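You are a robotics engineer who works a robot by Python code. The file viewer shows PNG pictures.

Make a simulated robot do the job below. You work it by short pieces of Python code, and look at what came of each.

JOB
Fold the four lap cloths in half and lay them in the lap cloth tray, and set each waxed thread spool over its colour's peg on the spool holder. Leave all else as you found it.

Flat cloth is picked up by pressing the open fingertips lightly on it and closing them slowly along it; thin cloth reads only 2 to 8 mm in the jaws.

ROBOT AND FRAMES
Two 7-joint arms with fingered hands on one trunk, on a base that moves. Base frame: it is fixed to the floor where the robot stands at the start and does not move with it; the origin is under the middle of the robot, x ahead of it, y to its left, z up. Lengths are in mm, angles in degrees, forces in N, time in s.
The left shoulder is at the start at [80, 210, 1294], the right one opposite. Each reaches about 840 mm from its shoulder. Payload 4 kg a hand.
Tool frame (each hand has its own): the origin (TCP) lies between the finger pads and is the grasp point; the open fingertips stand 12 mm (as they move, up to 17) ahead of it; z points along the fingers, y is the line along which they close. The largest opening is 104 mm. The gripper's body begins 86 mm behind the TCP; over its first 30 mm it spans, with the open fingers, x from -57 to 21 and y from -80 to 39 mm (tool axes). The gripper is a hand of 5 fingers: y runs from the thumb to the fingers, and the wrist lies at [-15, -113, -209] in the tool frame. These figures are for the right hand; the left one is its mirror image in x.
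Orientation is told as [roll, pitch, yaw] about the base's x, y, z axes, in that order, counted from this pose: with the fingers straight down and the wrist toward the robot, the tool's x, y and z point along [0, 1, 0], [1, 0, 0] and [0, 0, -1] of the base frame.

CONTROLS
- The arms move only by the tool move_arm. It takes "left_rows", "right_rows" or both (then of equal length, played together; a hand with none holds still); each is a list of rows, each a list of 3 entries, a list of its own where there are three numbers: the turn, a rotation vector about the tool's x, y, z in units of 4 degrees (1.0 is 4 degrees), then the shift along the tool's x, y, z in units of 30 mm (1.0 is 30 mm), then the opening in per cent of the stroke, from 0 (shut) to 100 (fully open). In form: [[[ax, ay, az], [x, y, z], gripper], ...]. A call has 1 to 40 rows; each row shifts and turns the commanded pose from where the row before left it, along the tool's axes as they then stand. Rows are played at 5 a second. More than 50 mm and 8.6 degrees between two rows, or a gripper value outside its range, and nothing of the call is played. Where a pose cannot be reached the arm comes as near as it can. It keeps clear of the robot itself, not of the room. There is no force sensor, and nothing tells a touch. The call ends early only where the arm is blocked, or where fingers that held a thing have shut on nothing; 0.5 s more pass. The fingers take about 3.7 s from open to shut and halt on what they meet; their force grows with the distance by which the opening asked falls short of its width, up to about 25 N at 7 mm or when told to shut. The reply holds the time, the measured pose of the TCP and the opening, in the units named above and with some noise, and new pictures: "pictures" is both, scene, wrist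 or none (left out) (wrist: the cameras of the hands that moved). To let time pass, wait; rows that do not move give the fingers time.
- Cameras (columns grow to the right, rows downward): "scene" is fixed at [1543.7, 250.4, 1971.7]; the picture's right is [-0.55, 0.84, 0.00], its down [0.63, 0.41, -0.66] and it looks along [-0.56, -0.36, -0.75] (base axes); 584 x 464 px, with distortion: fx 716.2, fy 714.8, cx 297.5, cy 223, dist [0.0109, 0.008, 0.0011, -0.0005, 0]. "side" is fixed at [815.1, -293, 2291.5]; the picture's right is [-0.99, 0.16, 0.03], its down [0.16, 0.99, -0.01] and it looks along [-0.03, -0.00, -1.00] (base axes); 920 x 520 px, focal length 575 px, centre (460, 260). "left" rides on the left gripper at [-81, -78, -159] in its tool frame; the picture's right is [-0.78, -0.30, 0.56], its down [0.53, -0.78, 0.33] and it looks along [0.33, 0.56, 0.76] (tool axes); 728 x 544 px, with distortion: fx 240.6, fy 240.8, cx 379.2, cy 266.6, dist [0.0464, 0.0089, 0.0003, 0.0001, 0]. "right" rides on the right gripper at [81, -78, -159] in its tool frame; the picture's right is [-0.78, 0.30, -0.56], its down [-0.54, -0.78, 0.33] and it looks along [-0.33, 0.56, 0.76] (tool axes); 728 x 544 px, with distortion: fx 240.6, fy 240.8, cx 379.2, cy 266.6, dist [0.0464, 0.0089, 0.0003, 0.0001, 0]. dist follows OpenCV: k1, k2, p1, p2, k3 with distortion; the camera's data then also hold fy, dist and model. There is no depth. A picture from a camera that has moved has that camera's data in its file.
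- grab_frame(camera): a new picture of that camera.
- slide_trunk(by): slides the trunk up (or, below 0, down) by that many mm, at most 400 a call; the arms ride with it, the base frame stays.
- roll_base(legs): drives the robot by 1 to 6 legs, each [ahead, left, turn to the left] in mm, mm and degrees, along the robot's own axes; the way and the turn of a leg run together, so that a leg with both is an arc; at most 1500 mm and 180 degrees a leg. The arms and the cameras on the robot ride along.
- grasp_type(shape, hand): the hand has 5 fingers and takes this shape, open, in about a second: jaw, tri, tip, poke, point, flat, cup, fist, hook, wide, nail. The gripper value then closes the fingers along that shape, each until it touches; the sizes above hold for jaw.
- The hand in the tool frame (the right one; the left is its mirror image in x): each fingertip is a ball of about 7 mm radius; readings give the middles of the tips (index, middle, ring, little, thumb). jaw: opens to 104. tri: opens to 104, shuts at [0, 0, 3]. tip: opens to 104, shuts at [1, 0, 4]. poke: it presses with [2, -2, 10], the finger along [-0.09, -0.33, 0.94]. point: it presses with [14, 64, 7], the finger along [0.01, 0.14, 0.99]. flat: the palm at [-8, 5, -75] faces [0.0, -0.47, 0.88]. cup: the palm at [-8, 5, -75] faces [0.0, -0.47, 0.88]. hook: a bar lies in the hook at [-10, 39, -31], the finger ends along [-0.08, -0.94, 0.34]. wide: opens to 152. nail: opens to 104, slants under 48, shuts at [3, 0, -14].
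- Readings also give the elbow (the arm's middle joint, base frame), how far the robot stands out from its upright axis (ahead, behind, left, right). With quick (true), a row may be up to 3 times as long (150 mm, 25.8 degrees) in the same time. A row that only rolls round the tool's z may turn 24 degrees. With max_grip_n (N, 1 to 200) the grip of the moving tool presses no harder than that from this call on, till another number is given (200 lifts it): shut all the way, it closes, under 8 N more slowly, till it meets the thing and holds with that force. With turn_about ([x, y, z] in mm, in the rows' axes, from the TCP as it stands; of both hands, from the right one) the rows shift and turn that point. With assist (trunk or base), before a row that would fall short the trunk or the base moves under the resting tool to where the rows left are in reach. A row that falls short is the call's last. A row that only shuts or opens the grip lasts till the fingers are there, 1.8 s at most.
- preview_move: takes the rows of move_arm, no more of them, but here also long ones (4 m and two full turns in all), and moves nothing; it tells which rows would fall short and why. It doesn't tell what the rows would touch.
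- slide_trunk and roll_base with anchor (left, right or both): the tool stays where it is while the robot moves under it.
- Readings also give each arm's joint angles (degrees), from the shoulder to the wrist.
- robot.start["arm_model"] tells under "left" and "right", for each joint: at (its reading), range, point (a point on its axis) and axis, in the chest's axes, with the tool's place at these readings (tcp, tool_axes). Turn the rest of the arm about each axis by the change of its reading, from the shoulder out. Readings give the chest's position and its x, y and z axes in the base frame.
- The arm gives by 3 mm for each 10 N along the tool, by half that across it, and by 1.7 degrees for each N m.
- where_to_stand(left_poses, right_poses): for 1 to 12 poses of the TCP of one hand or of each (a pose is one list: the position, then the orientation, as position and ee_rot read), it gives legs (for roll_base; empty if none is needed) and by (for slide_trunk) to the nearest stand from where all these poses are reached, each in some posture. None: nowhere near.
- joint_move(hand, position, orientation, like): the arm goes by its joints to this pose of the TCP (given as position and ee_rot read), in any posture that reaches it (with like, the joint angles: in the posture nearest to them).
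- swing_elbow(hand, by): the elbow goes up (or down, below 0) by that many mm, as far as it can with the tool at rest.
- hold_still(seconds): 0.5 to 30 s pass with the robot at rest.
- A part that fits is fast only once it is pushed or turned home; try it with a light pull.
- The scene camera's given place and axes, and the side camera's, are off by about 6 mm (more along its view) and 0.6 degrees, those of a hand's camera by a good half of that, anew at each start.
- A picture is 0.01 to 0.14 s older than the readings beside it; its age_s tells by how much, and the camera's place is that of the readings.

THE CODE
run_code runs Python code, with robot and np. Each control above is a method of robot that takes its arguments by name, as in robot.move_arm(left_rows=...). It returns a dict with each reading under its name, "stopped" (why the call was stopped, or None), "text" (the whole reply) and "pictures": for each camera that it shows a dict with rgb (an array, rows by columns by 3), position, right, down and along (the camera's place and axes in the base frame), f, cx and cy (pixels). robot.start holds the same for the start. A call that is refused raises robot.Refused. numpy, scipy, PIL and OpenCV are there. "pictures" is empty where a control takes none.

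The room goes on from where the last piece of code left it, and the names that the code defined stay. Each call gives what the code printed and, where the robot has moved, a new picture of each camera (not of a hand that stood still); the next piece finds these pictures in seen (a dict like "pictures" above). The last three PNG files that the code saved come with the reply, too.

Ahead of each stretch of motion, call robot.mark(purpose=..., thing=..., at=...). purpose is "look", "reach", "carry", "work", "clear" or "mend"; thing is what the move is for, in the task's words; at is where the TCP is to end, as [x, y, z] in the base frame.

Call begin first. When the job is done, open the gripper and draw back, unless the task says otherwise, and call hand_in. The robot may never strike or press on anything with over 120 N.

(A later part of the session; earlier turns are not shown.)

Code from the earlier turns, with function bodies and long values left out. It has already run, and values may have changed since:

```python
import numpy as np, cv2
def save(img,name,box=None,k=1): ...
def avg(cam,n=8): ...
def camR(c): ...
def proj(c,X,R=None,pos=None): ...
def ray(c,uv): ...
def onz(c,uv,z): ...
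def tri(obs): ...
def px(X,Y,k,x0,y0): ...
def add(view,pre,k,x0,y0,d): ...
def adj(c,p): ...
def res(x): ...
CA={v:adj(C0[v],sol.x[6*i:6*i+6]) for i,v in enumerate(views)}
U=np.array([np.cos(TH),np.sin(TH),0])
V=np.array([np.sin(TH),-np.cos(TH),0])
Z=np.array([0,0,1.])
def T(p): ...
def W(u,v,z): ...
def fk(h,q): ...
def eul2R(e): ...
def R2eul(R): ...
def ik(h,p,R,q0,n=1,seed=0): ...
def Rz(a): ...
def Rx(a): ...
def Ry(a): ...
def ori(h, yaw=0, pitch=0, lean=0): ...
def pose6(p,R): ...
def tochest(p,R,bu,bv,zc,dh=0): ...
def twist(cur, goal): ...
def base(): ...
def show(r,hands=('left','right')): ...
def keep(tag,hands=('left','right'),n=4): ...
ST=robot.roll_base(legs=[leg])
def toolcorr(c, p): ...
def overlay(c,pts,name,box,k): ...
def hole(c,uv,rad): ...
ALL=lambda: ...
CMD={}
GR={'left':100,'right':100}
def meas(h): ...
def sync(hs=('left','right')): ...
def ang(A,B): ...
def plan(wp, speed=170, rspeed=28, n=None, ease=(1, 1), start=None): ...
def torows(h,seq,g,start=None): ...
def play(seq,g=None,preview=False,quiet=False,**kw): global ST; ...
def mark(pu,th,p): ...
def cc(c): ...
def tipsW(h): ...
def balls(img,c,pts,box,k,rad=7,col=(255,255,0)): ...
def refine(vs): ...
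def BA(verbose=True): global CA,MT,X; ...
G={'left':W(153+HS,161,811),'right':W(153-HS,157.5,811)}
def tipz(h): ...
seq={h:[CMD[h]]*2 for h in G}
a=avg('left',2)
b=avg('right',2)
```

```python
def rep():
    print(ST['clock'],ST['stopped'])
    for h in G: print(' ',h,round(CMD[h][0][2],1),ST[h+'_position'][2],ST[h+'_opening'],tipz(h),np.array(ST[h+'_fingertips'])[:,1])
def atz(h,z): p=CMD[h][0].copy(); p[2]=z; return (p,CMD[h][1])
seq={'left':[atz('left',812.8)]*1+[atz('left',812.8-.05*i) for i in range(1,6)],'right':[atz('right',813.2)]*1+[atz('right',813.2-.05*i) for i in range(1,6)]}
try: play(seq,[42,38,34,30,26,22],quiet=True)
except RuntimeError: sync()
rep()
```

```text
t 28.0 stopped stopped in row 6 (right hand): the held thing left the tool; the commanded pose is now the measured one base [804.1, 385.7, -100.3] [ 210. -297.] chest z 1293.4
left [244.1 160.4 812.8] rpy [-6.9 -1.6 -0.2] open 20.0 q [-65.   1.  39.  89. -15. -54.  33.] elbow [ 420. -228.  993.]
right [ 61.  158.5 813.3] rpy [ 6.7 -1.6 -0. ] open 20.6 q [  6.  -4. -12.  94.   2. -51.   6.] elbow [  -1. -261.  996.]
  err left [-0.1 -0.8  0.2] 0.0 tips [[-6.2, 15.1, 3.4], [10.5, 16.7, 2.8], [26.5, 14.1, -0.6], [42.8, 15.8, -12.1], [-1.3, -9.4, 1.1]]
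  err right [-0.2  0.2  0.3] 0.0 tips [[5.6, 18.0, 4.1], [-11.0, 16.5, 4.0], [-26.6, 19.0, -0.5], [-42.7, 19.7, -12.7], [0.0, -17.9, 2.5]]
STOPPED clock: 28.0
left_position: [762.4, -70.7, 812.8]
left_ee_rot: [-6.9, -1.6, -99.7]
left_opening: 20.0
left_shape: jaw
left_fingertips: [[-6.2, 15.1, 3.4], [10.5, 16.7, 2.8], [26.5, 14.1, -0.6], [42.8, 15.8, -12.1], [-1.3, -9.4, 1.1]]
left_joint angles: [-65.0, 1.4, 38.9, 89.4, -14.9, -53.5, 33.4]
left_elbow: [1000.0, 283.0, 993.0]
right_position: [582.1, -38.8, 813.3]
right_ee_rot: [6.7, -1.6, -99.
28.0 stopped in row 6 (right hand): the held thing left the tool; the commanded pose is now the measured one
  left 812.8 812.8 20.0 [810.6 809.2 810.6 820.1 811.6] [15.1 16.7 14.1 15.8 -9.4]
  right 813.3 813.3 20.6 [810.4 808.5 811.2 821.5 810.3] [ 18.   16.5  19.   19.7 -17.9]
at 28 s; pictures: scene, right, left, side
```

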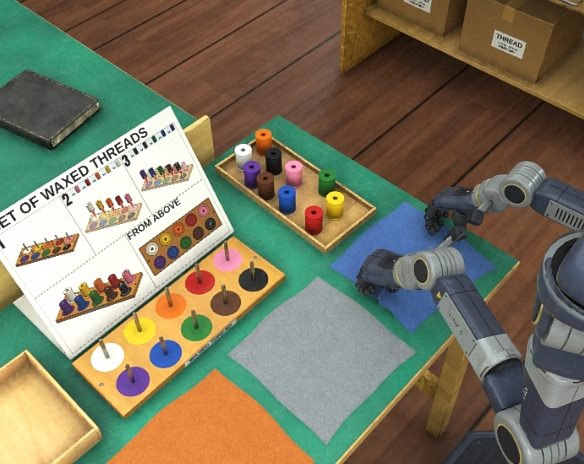

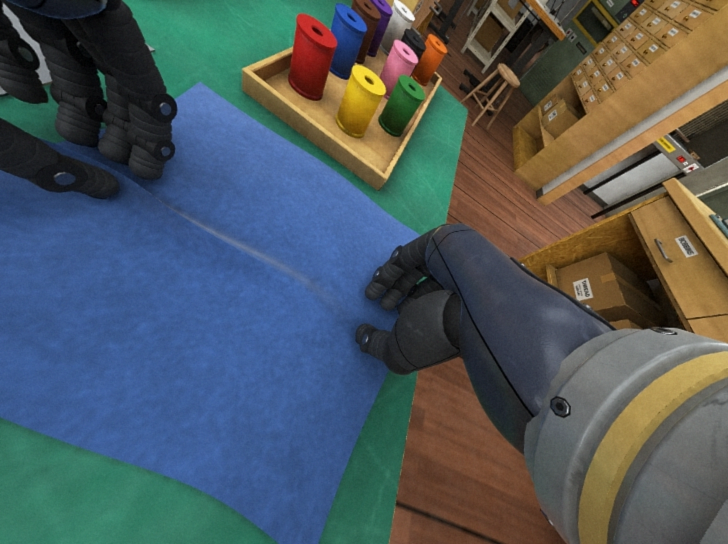

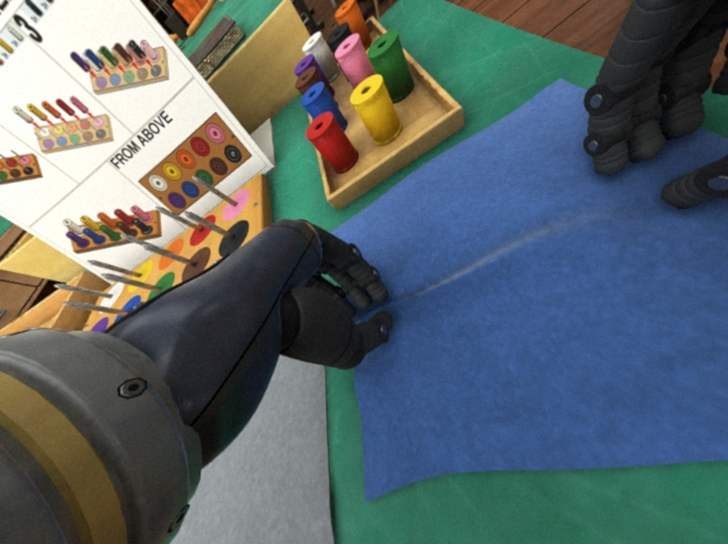

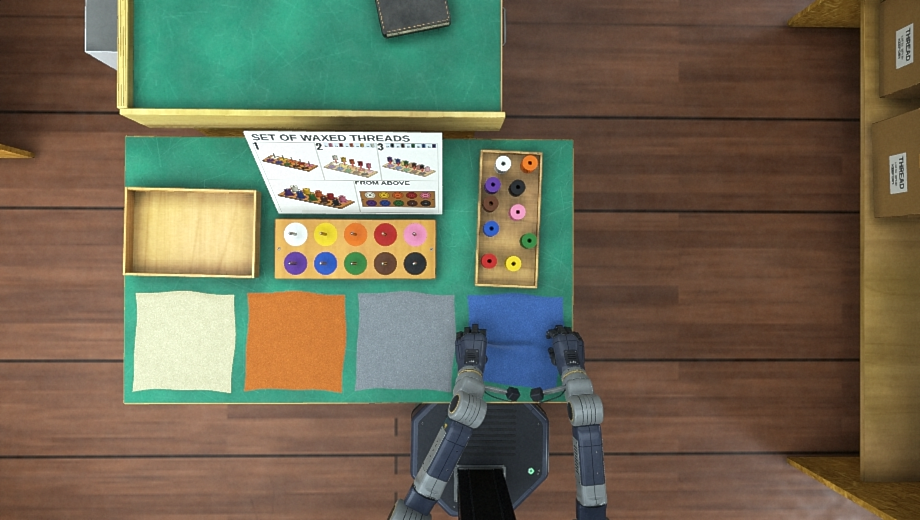

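```python
a=avg('left',4); b=avg('right',4)
def gam(im,g=.6): return (255*(im/255.)**g).astype(np.uint8)
save(gam(a['rgb']),'a.png',(300,60,728,400),3.3); save(gam(b['rgb']),'b.png',(0,60,460,400),3.1)
sd=avg('side',4); save(sd['rgb'],'c.png',(430,270,610,420),7)
```

```text
at 28 s; pictures: a.png, b.png, c.png
```

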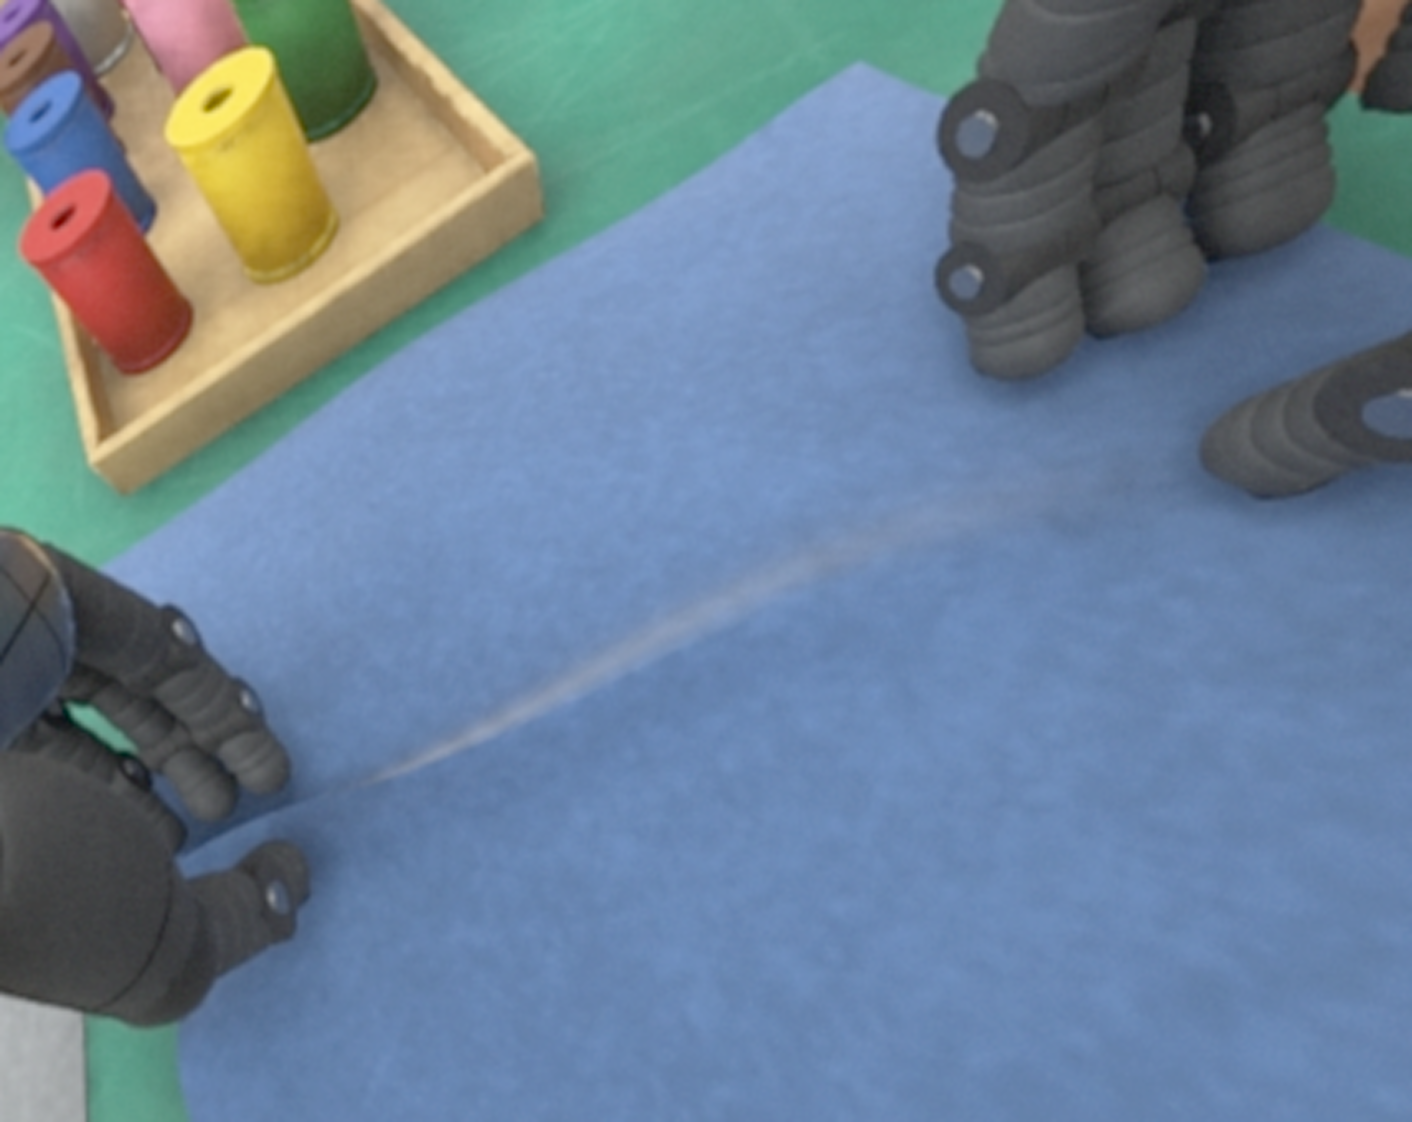

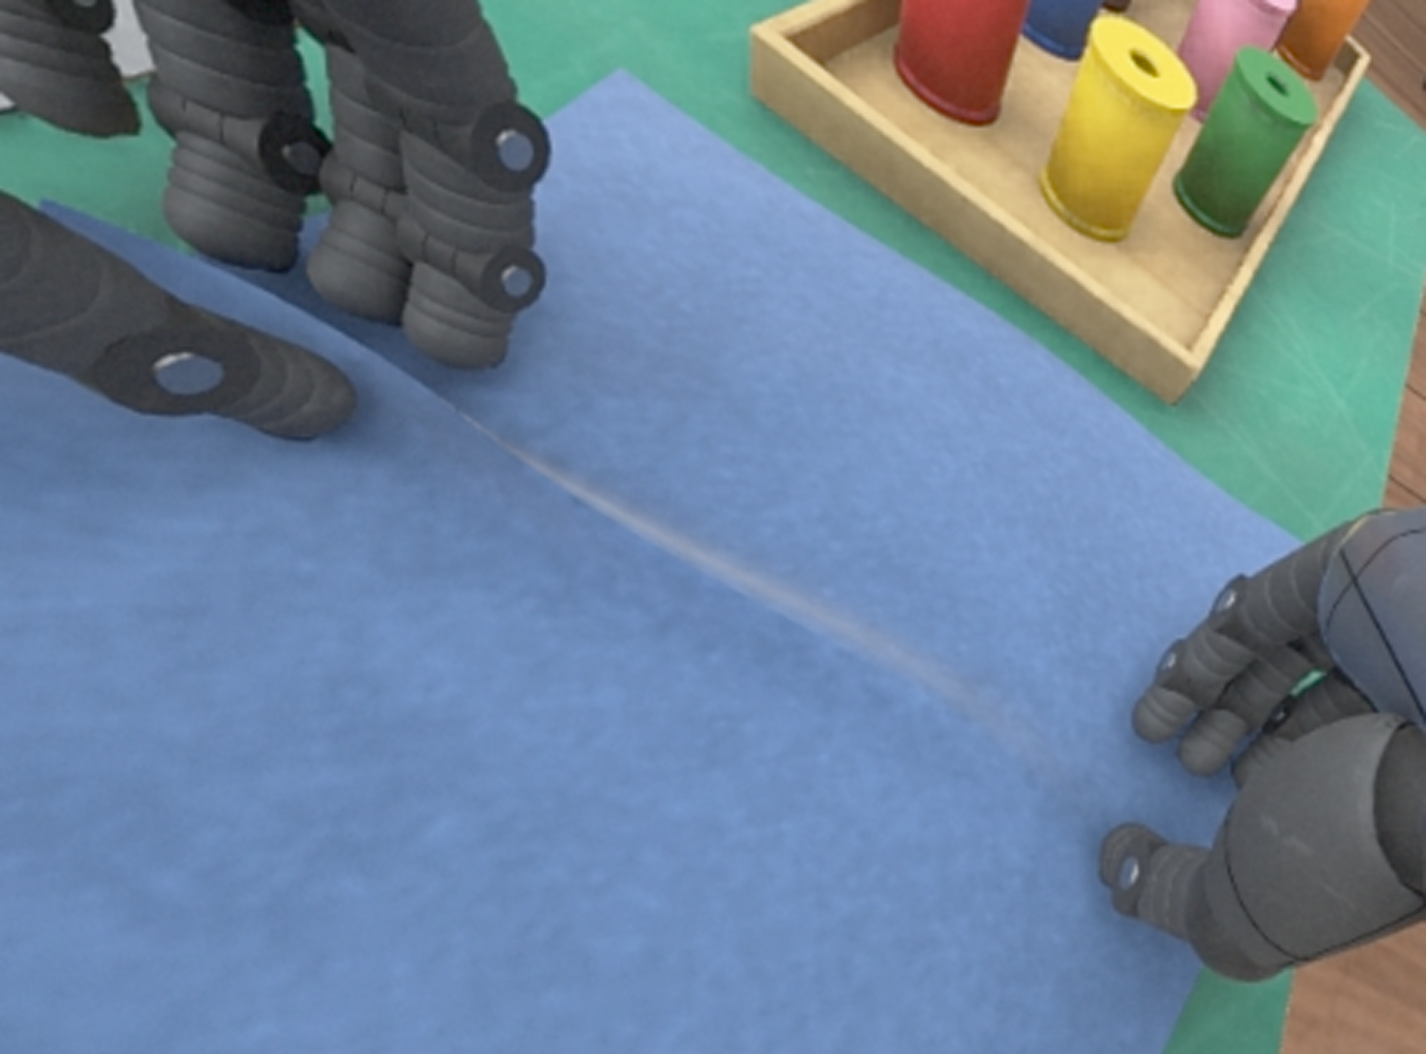

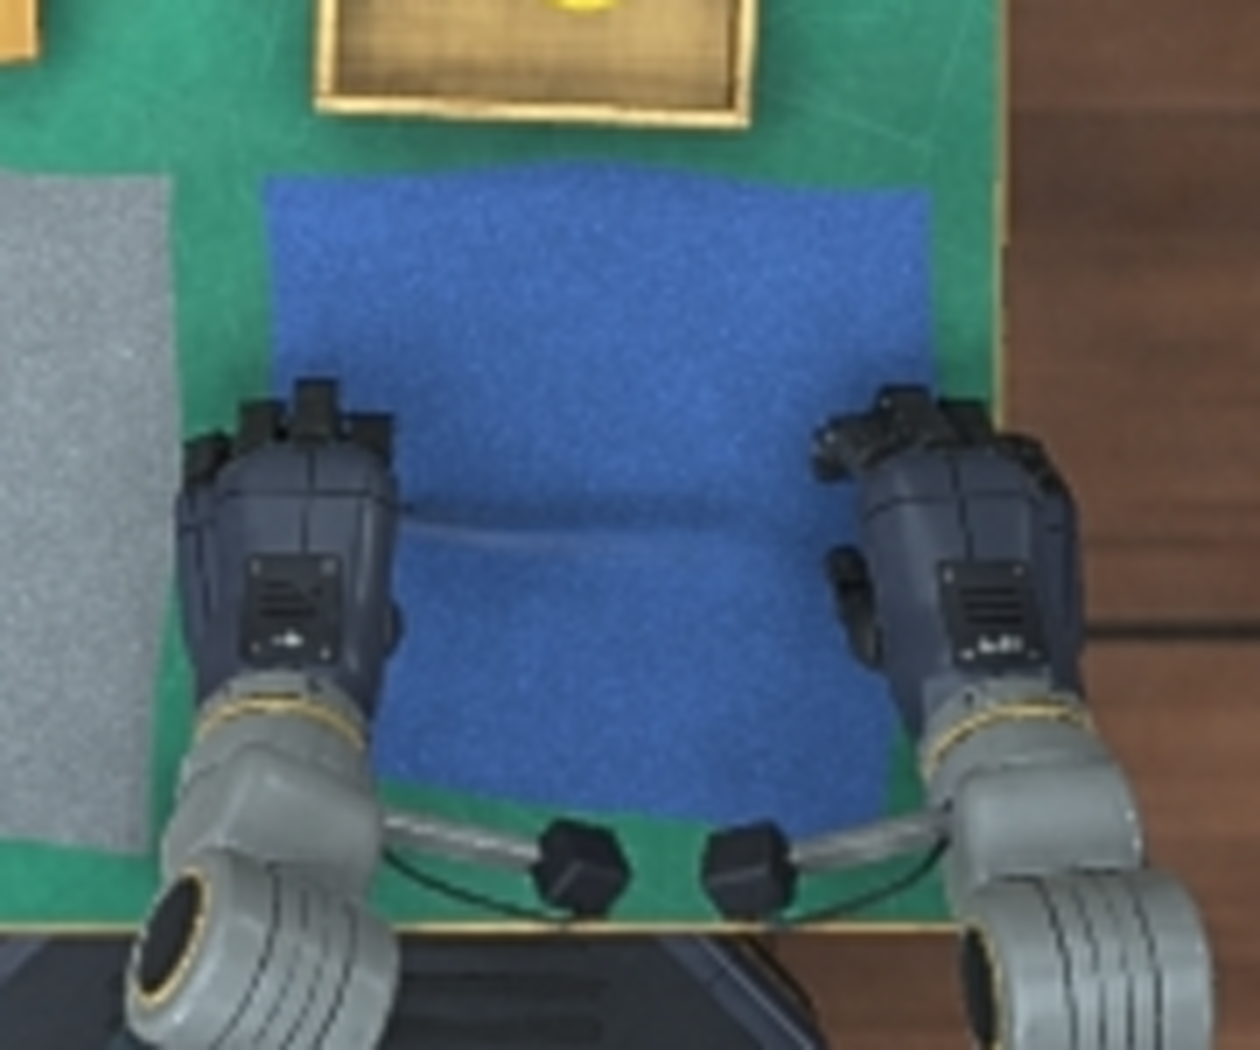

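```python
ca,cb=cc(a),cc(b)
print('BL',T(onz(cb,px(622,67,3.1,0,60),802.5)),'BR',T(onz(ca,px(860,62,3.3,300,60),802.5)))
print('FL',T(onz(ca,[366,500],802.5)))
print('FR side',T(onz(CA['side'],px(884,845,7,430,270),802.5)),'front edge',T(onz(CA['side'],[px(400,775,7,430,270),px(680,818,7,430,270)],802.5)))
# ridge crest: intersect left-camera rays with the plane of the crest seen from the right camera
r1=ray(cb,[px(330,330,3.1,0,60),px(700,555,3.1,0,60)]); nrm=np.cross(*r1)
for q in [(230,832),(380,778),(560,690),(750,590)]:
    v=ray(ca,px(*q,3.3,300,60))[0]; t=((cb['position']-ca['position'])@nrm)/(v@nrm); print(T(ca['position']+t*v), T(onz(ca,px(*q,3.3,300,60),815)))
print(T(onz(CA['side'],[px(410,520,7,430,270),px(560,535,7,430,270)],815)))
print(T(tipsW('left')),T(tipsW('right')))
```

```text
BL [[275.74 278.18 802.5 ]] BR [[ 26.26 281.52 802.5 ]]
FL [[296.14  59.65 802.5 ]]
FR side [[ 44.82  33.59 802.5 ]] front edge [[224.96  60.02 802.5 ]
 [120.88  43.82 802.5 ]]
[225.36 128.97 880.  ] [[253.59 163.62 815.  ]]
[209.02 143.83 842.62] [[214.34 157.51 815.  ]]
[176.37 122.03 884.94] [[171.31 156.06 815.  ]]
[163.08 107.63 914.75] [[131.29 156.3  815.  ]]
[[222.44 156.25 815.  ]
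 [167.19 150.69 815.  ]]
[[237.46 175.49 810.59]
 [254.1  177.2  809.23]
 [270.41 174.63 810.61]
 [287.96 176.14 820.11]
 [242.7  150.98 811.6 ]] [[ 67.02 176.62 810.39]
 [ 50.52 175.16 808.51]
 [ 34.5  177.58 811.22]
 [ 17.09 177.98 821.48]
 [ 61.3  140.71 810.32]]
at 28 s; pictures: none, as the robot has not moved
```

```python
def run(seq,g,tries=6):
    # play rows; after a false 'left the tool' stop go on with the rows that are left
    import re
    g={h:list(np.broadcast_to(g[h] if isinstance(g,dict) else g,(len(seq[h]),))) for h in seq}
    for t in range(tries):
        global ST
        args={h+'_rows':torows(h,seq[h],g[h]) for h in seq}
        ST=robot.move_arm(**args)
        if not ST['stopped']:
            for h in seq: CMD[h]=seq[h][-1]; GR[h]=g[h][-1]
            return True
        print('stop:',ST['stopped'],[(h,ST[h+'_opening'],ST[h+'_position'][2]) for h in seq]); sync()
        m=re.search(r'row (\d+)',ST['stopped']); k=int(m.group(1))
        for h in seq: GR[h]=g[h][k-1]
        if 'left the tool' not in ST['stopped'] or k>=len(g[h]): return False
        seq={h:seq[h][k:] for h in seq}; g={h:g[h][k:] for h in seq}
    return False
mark('mend','blue lap cloth',CMD['right'][0])
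def at(h,z,dv=0,du=0): p=CMD[h][0]+dv*V+du*U; p[2]=z; return (p,CMD[h][1])
seq={'left':[at('left',812.8-.05*i) for i in range(7)],
     'right':[at('right',z,dv) for z,dv in zip([815.5,816.5,816.6,816.5,816.4,815,812.5],[0,0,0,0,0,0,0])]}
run(seq,{'left':[16,12,8,4,0,0,0],'right':50}); rep()
seq={'right':[at('right',812.4-.03*i) for i in range(7)]}
run(seq,{'right':[46,42,38,34,30,26,22]}); rep()
```

```text
31.0 None
  left 812.5 812.6 4.6 [809.2 808.5 809.9 819.5 813.3] [11.   8.   6.6  6.9 -0.6]
  right 812.5 813.2 51.8 [811.1 808.  810.8 821.2 808.5] [ 32.7  33.4  32.5  35.5 -34.3]
33.9 None
  left 812.5 812.5 4.6 [809.1 808.4 809.8 819.4 813.2] [11.   8.   6.6  6.9 -0.6]
  right 812.2 812.4 17.6 [811.6 809.4 809.3 820.2 813.8] [12.3 13.5 12.8 14.  -4.7]
at 34 s; pictures: scene, right, left, side
```

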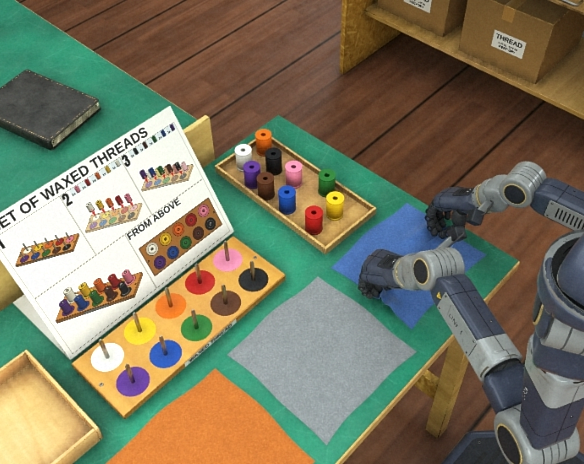

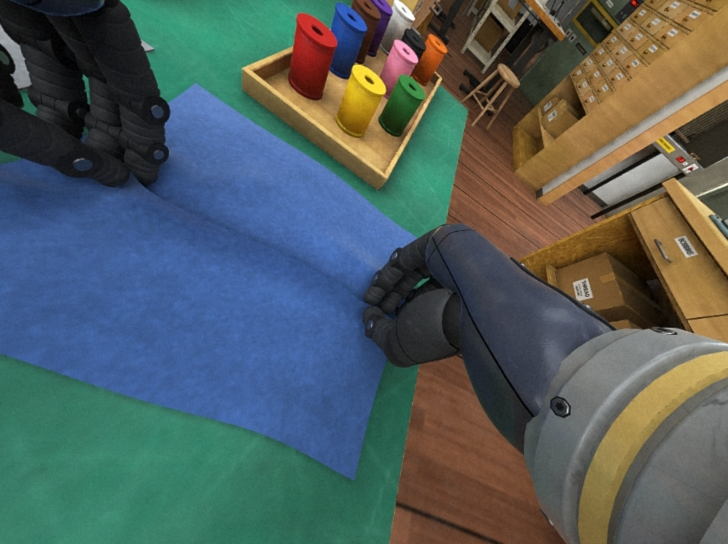

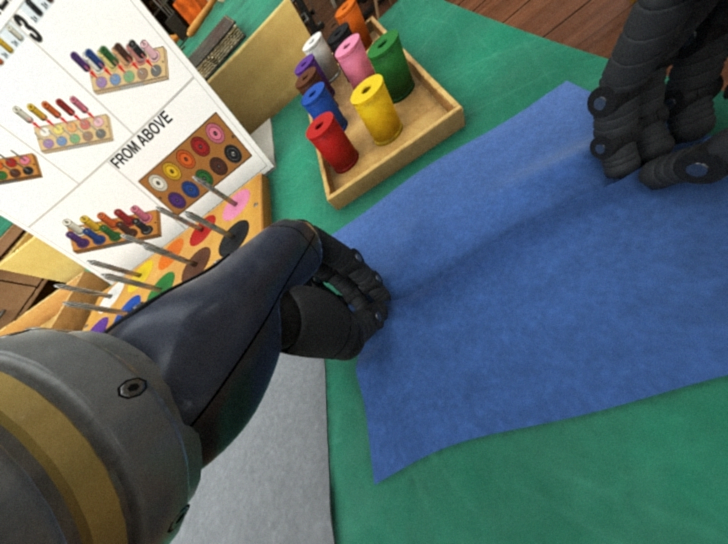

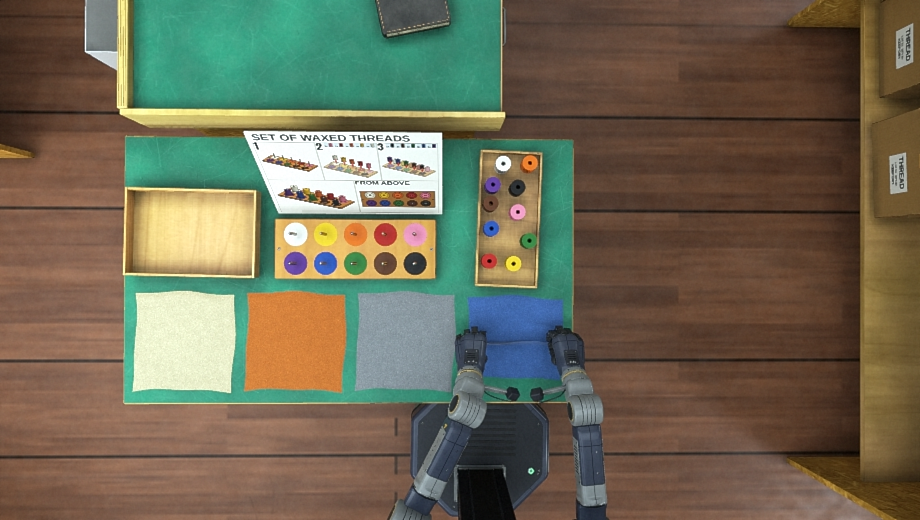

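```python
mark('work','blue lap cloth',CMD['right'][0])
seq={'right':[at('right',812.3+.05*i) for i in range(5)]}
run(seq,{'right':[12,6,0,0,0]}); rep()
a=avg('left',4); b=avg('right',4)
save(gam(a['rgb']),'a.png',(300,60,728,500),3.); save(gam(b['rgb']),'b.png',(0,60,460,500),3.)
sd=avg('side',4); save(sd['rgb'],'c.png',(430,270,610,420),7)
```

```text
35.1 None
  left 812.5 812.6 4.6 [809.2 808.5 809.9 819.5 812.7] [11.   8.   6.6  6.9  0.1]
  right 812.5 812.7 7.3 [810.3 808.7 809.5 819.2 812.3] [10.5  8.9  5.6  7.7 -1.8]
at 35 s; pictures: scene, right, side, a.png, b.png, c.png
```

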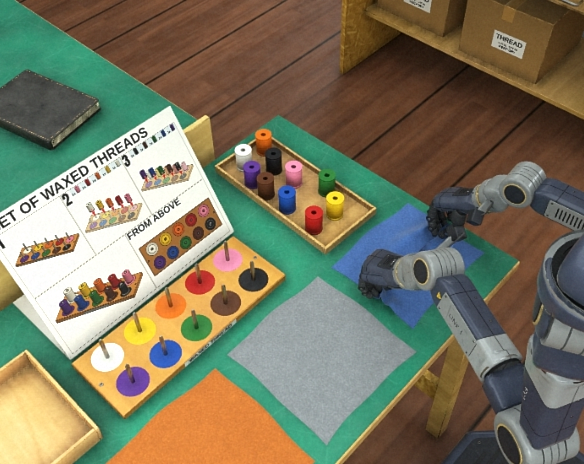

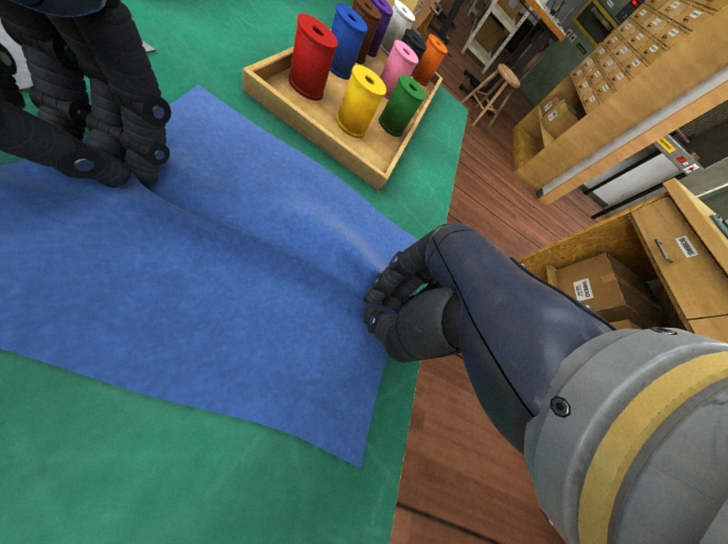

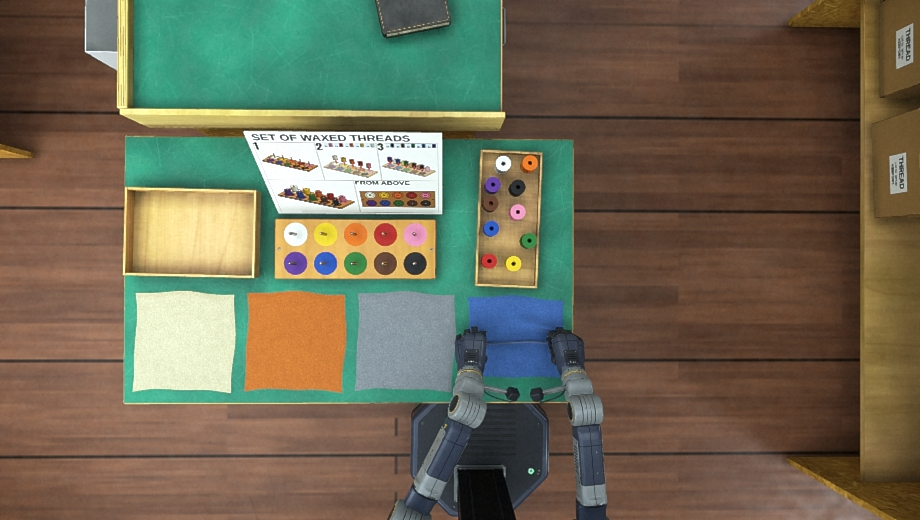

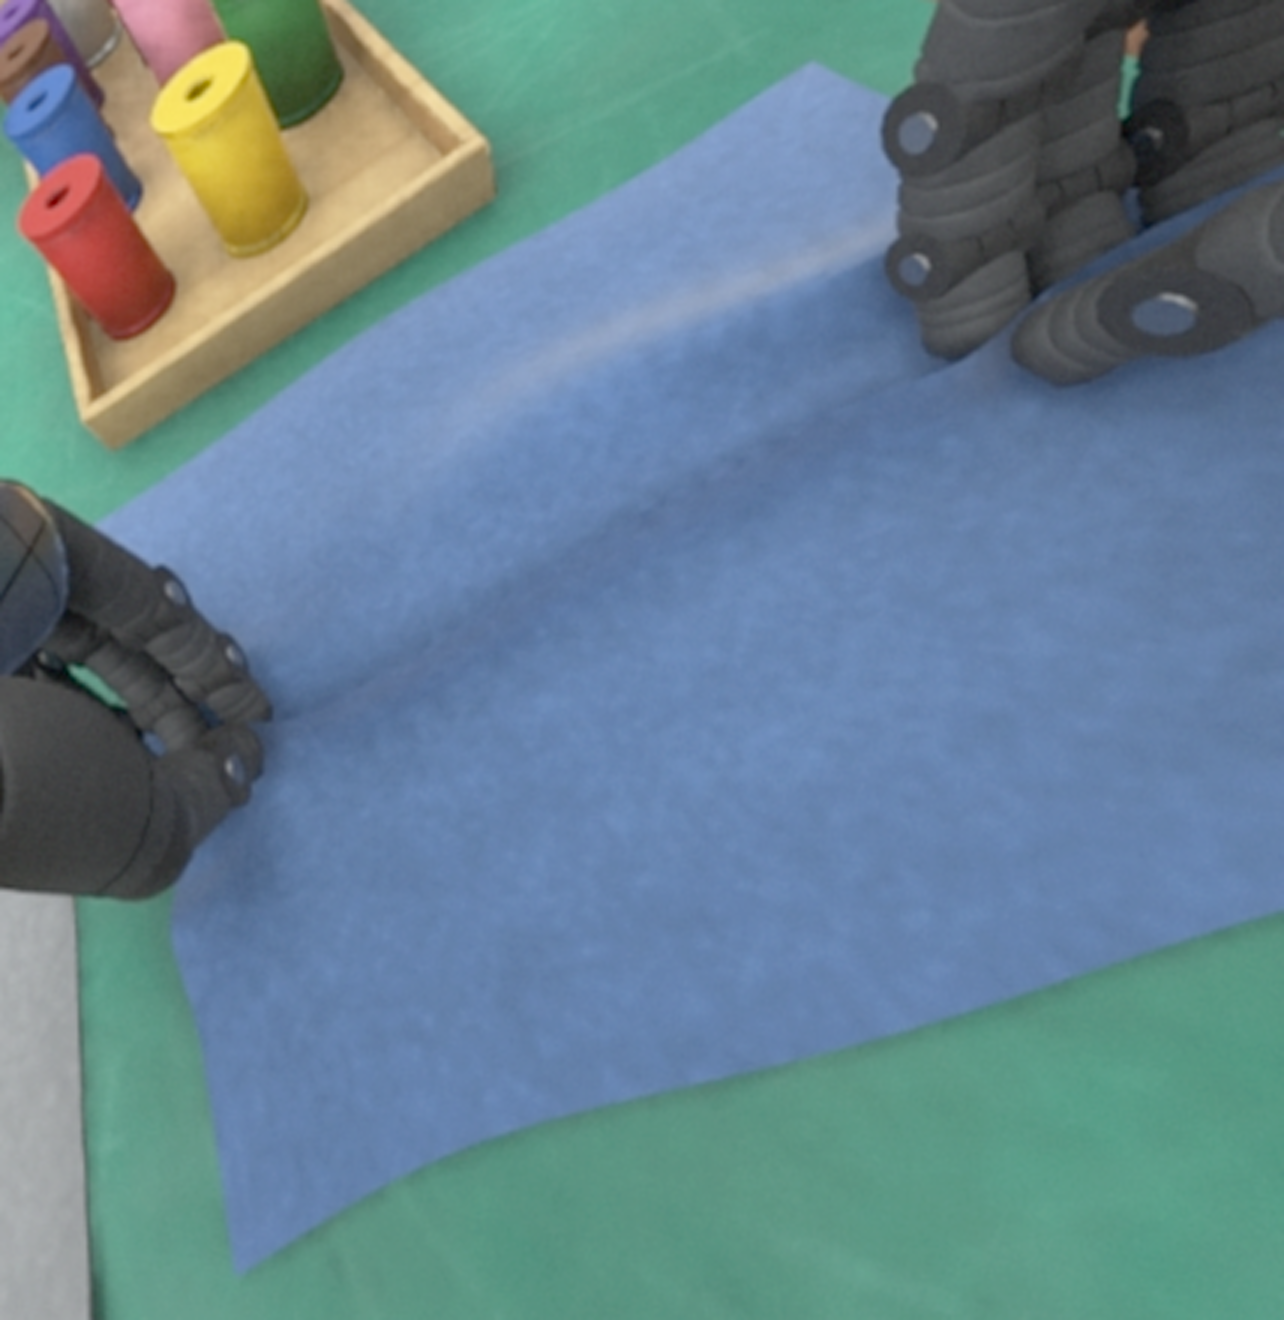

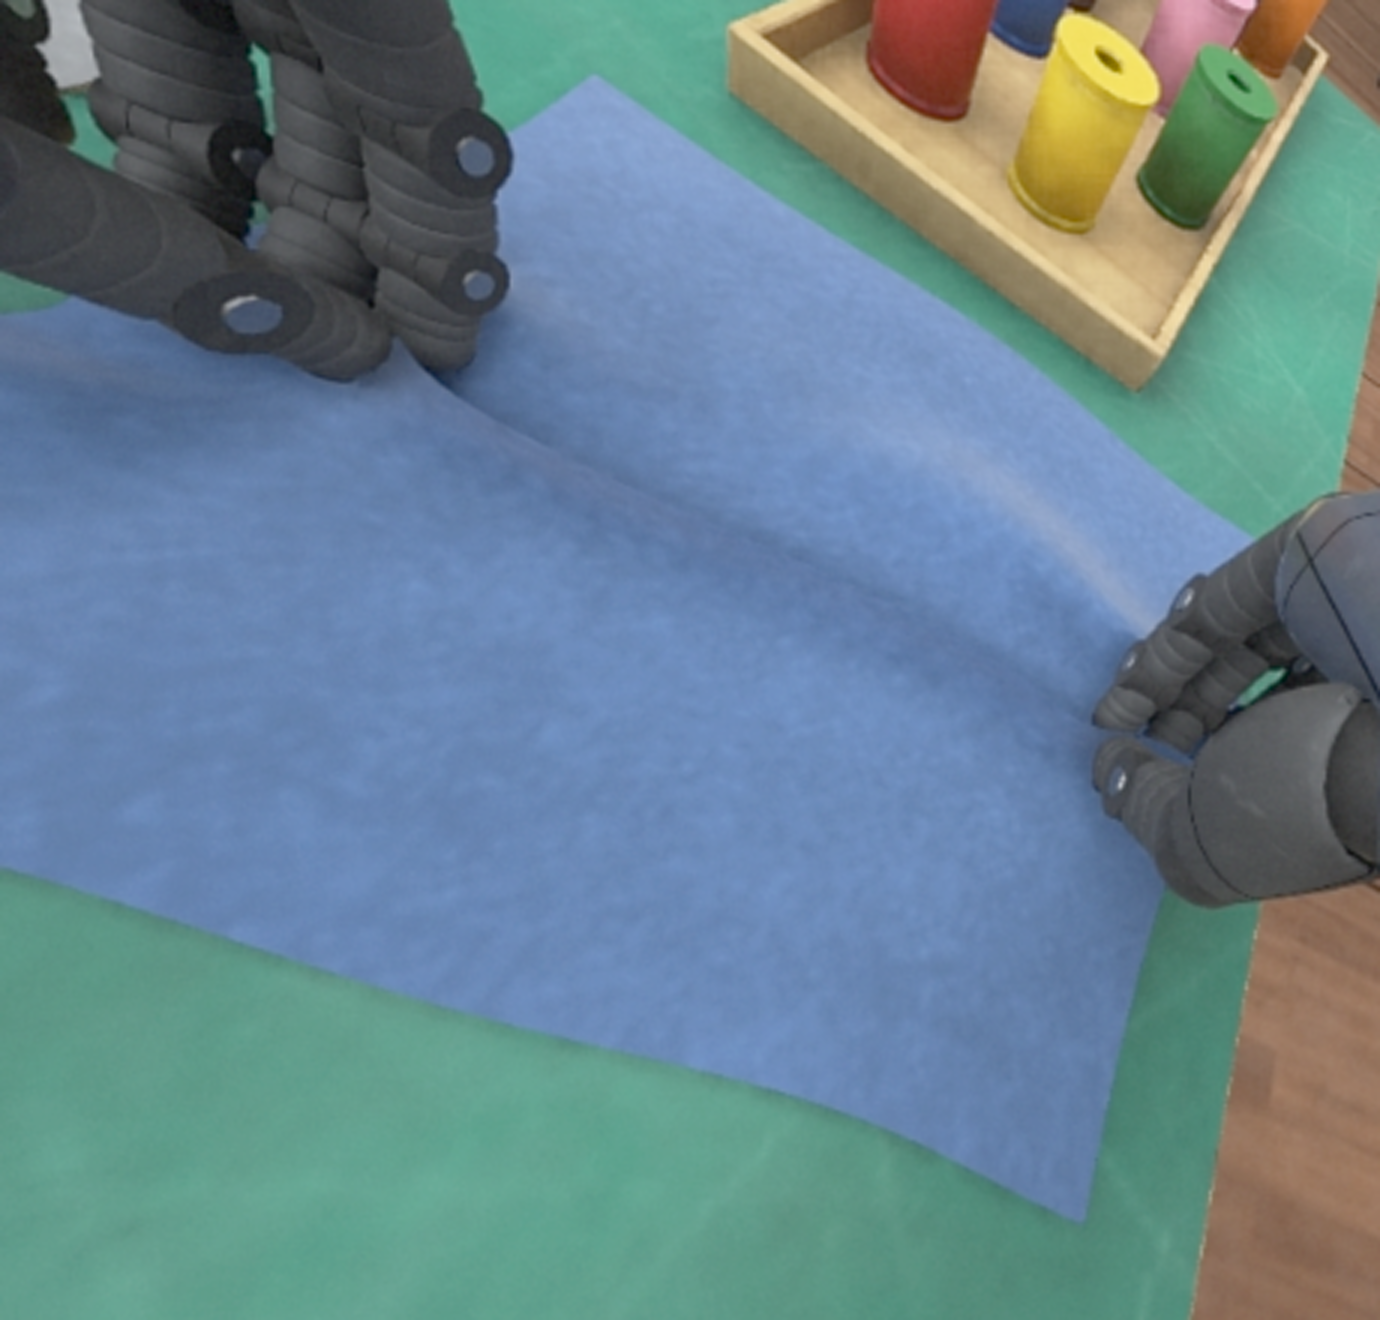

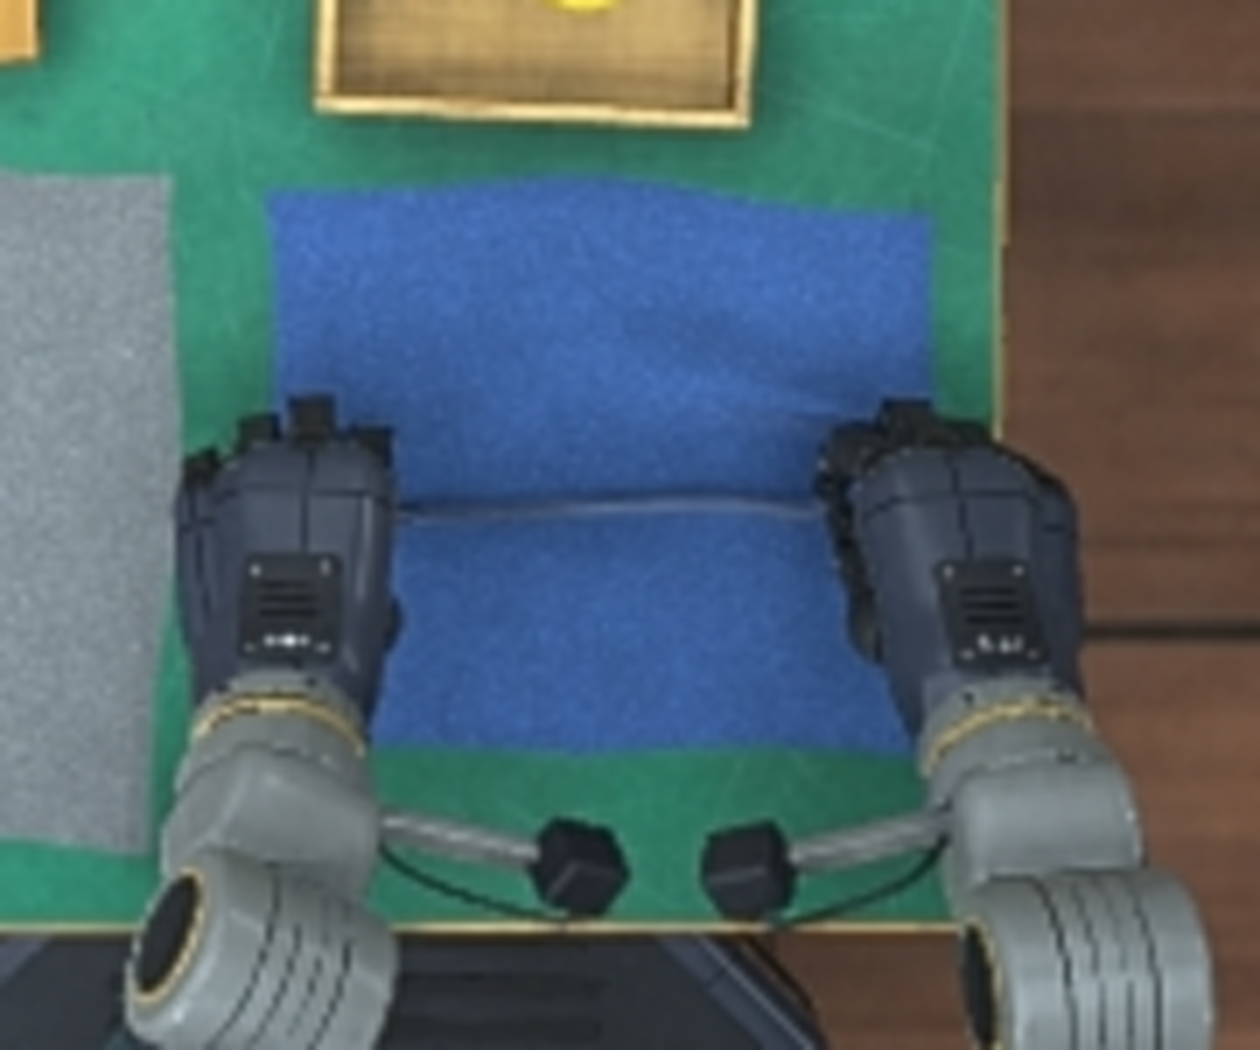

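```python
mark('work','blue lap cloth',at('left',960)[0])
zs=[815,820,828,840,856,875,895,915,933,947,956,960]
seq={h:[at(h,z) for z in zs] for h in G}
run(seq,0); rep()
a=avg('left',3); b=avg('right',3)
save(gam(a['rgb']),'a.png',(250,60,728,500),2.6); save(gam(b['rgb']),'b.png',(0,60,500,500),2.6)
sd=avg('scene',4); save(sd['rgb'],'c.png',(310,130,540,350),5)
```

```text
38.0 None
  left 960.0 959.5 4.2 [956.1 955.4 956.7 966.4 960.7] [11.   8.   4.7  6.9  0.4]
  right 960.0 959.8 7.0 [956.9 955.8 956.5 966.2 959.4] [11.3  8.9  5.6  7.7 -1.8]
at 40 s; pictures: scene, right, left, side, a.png, b.png, c.png
```

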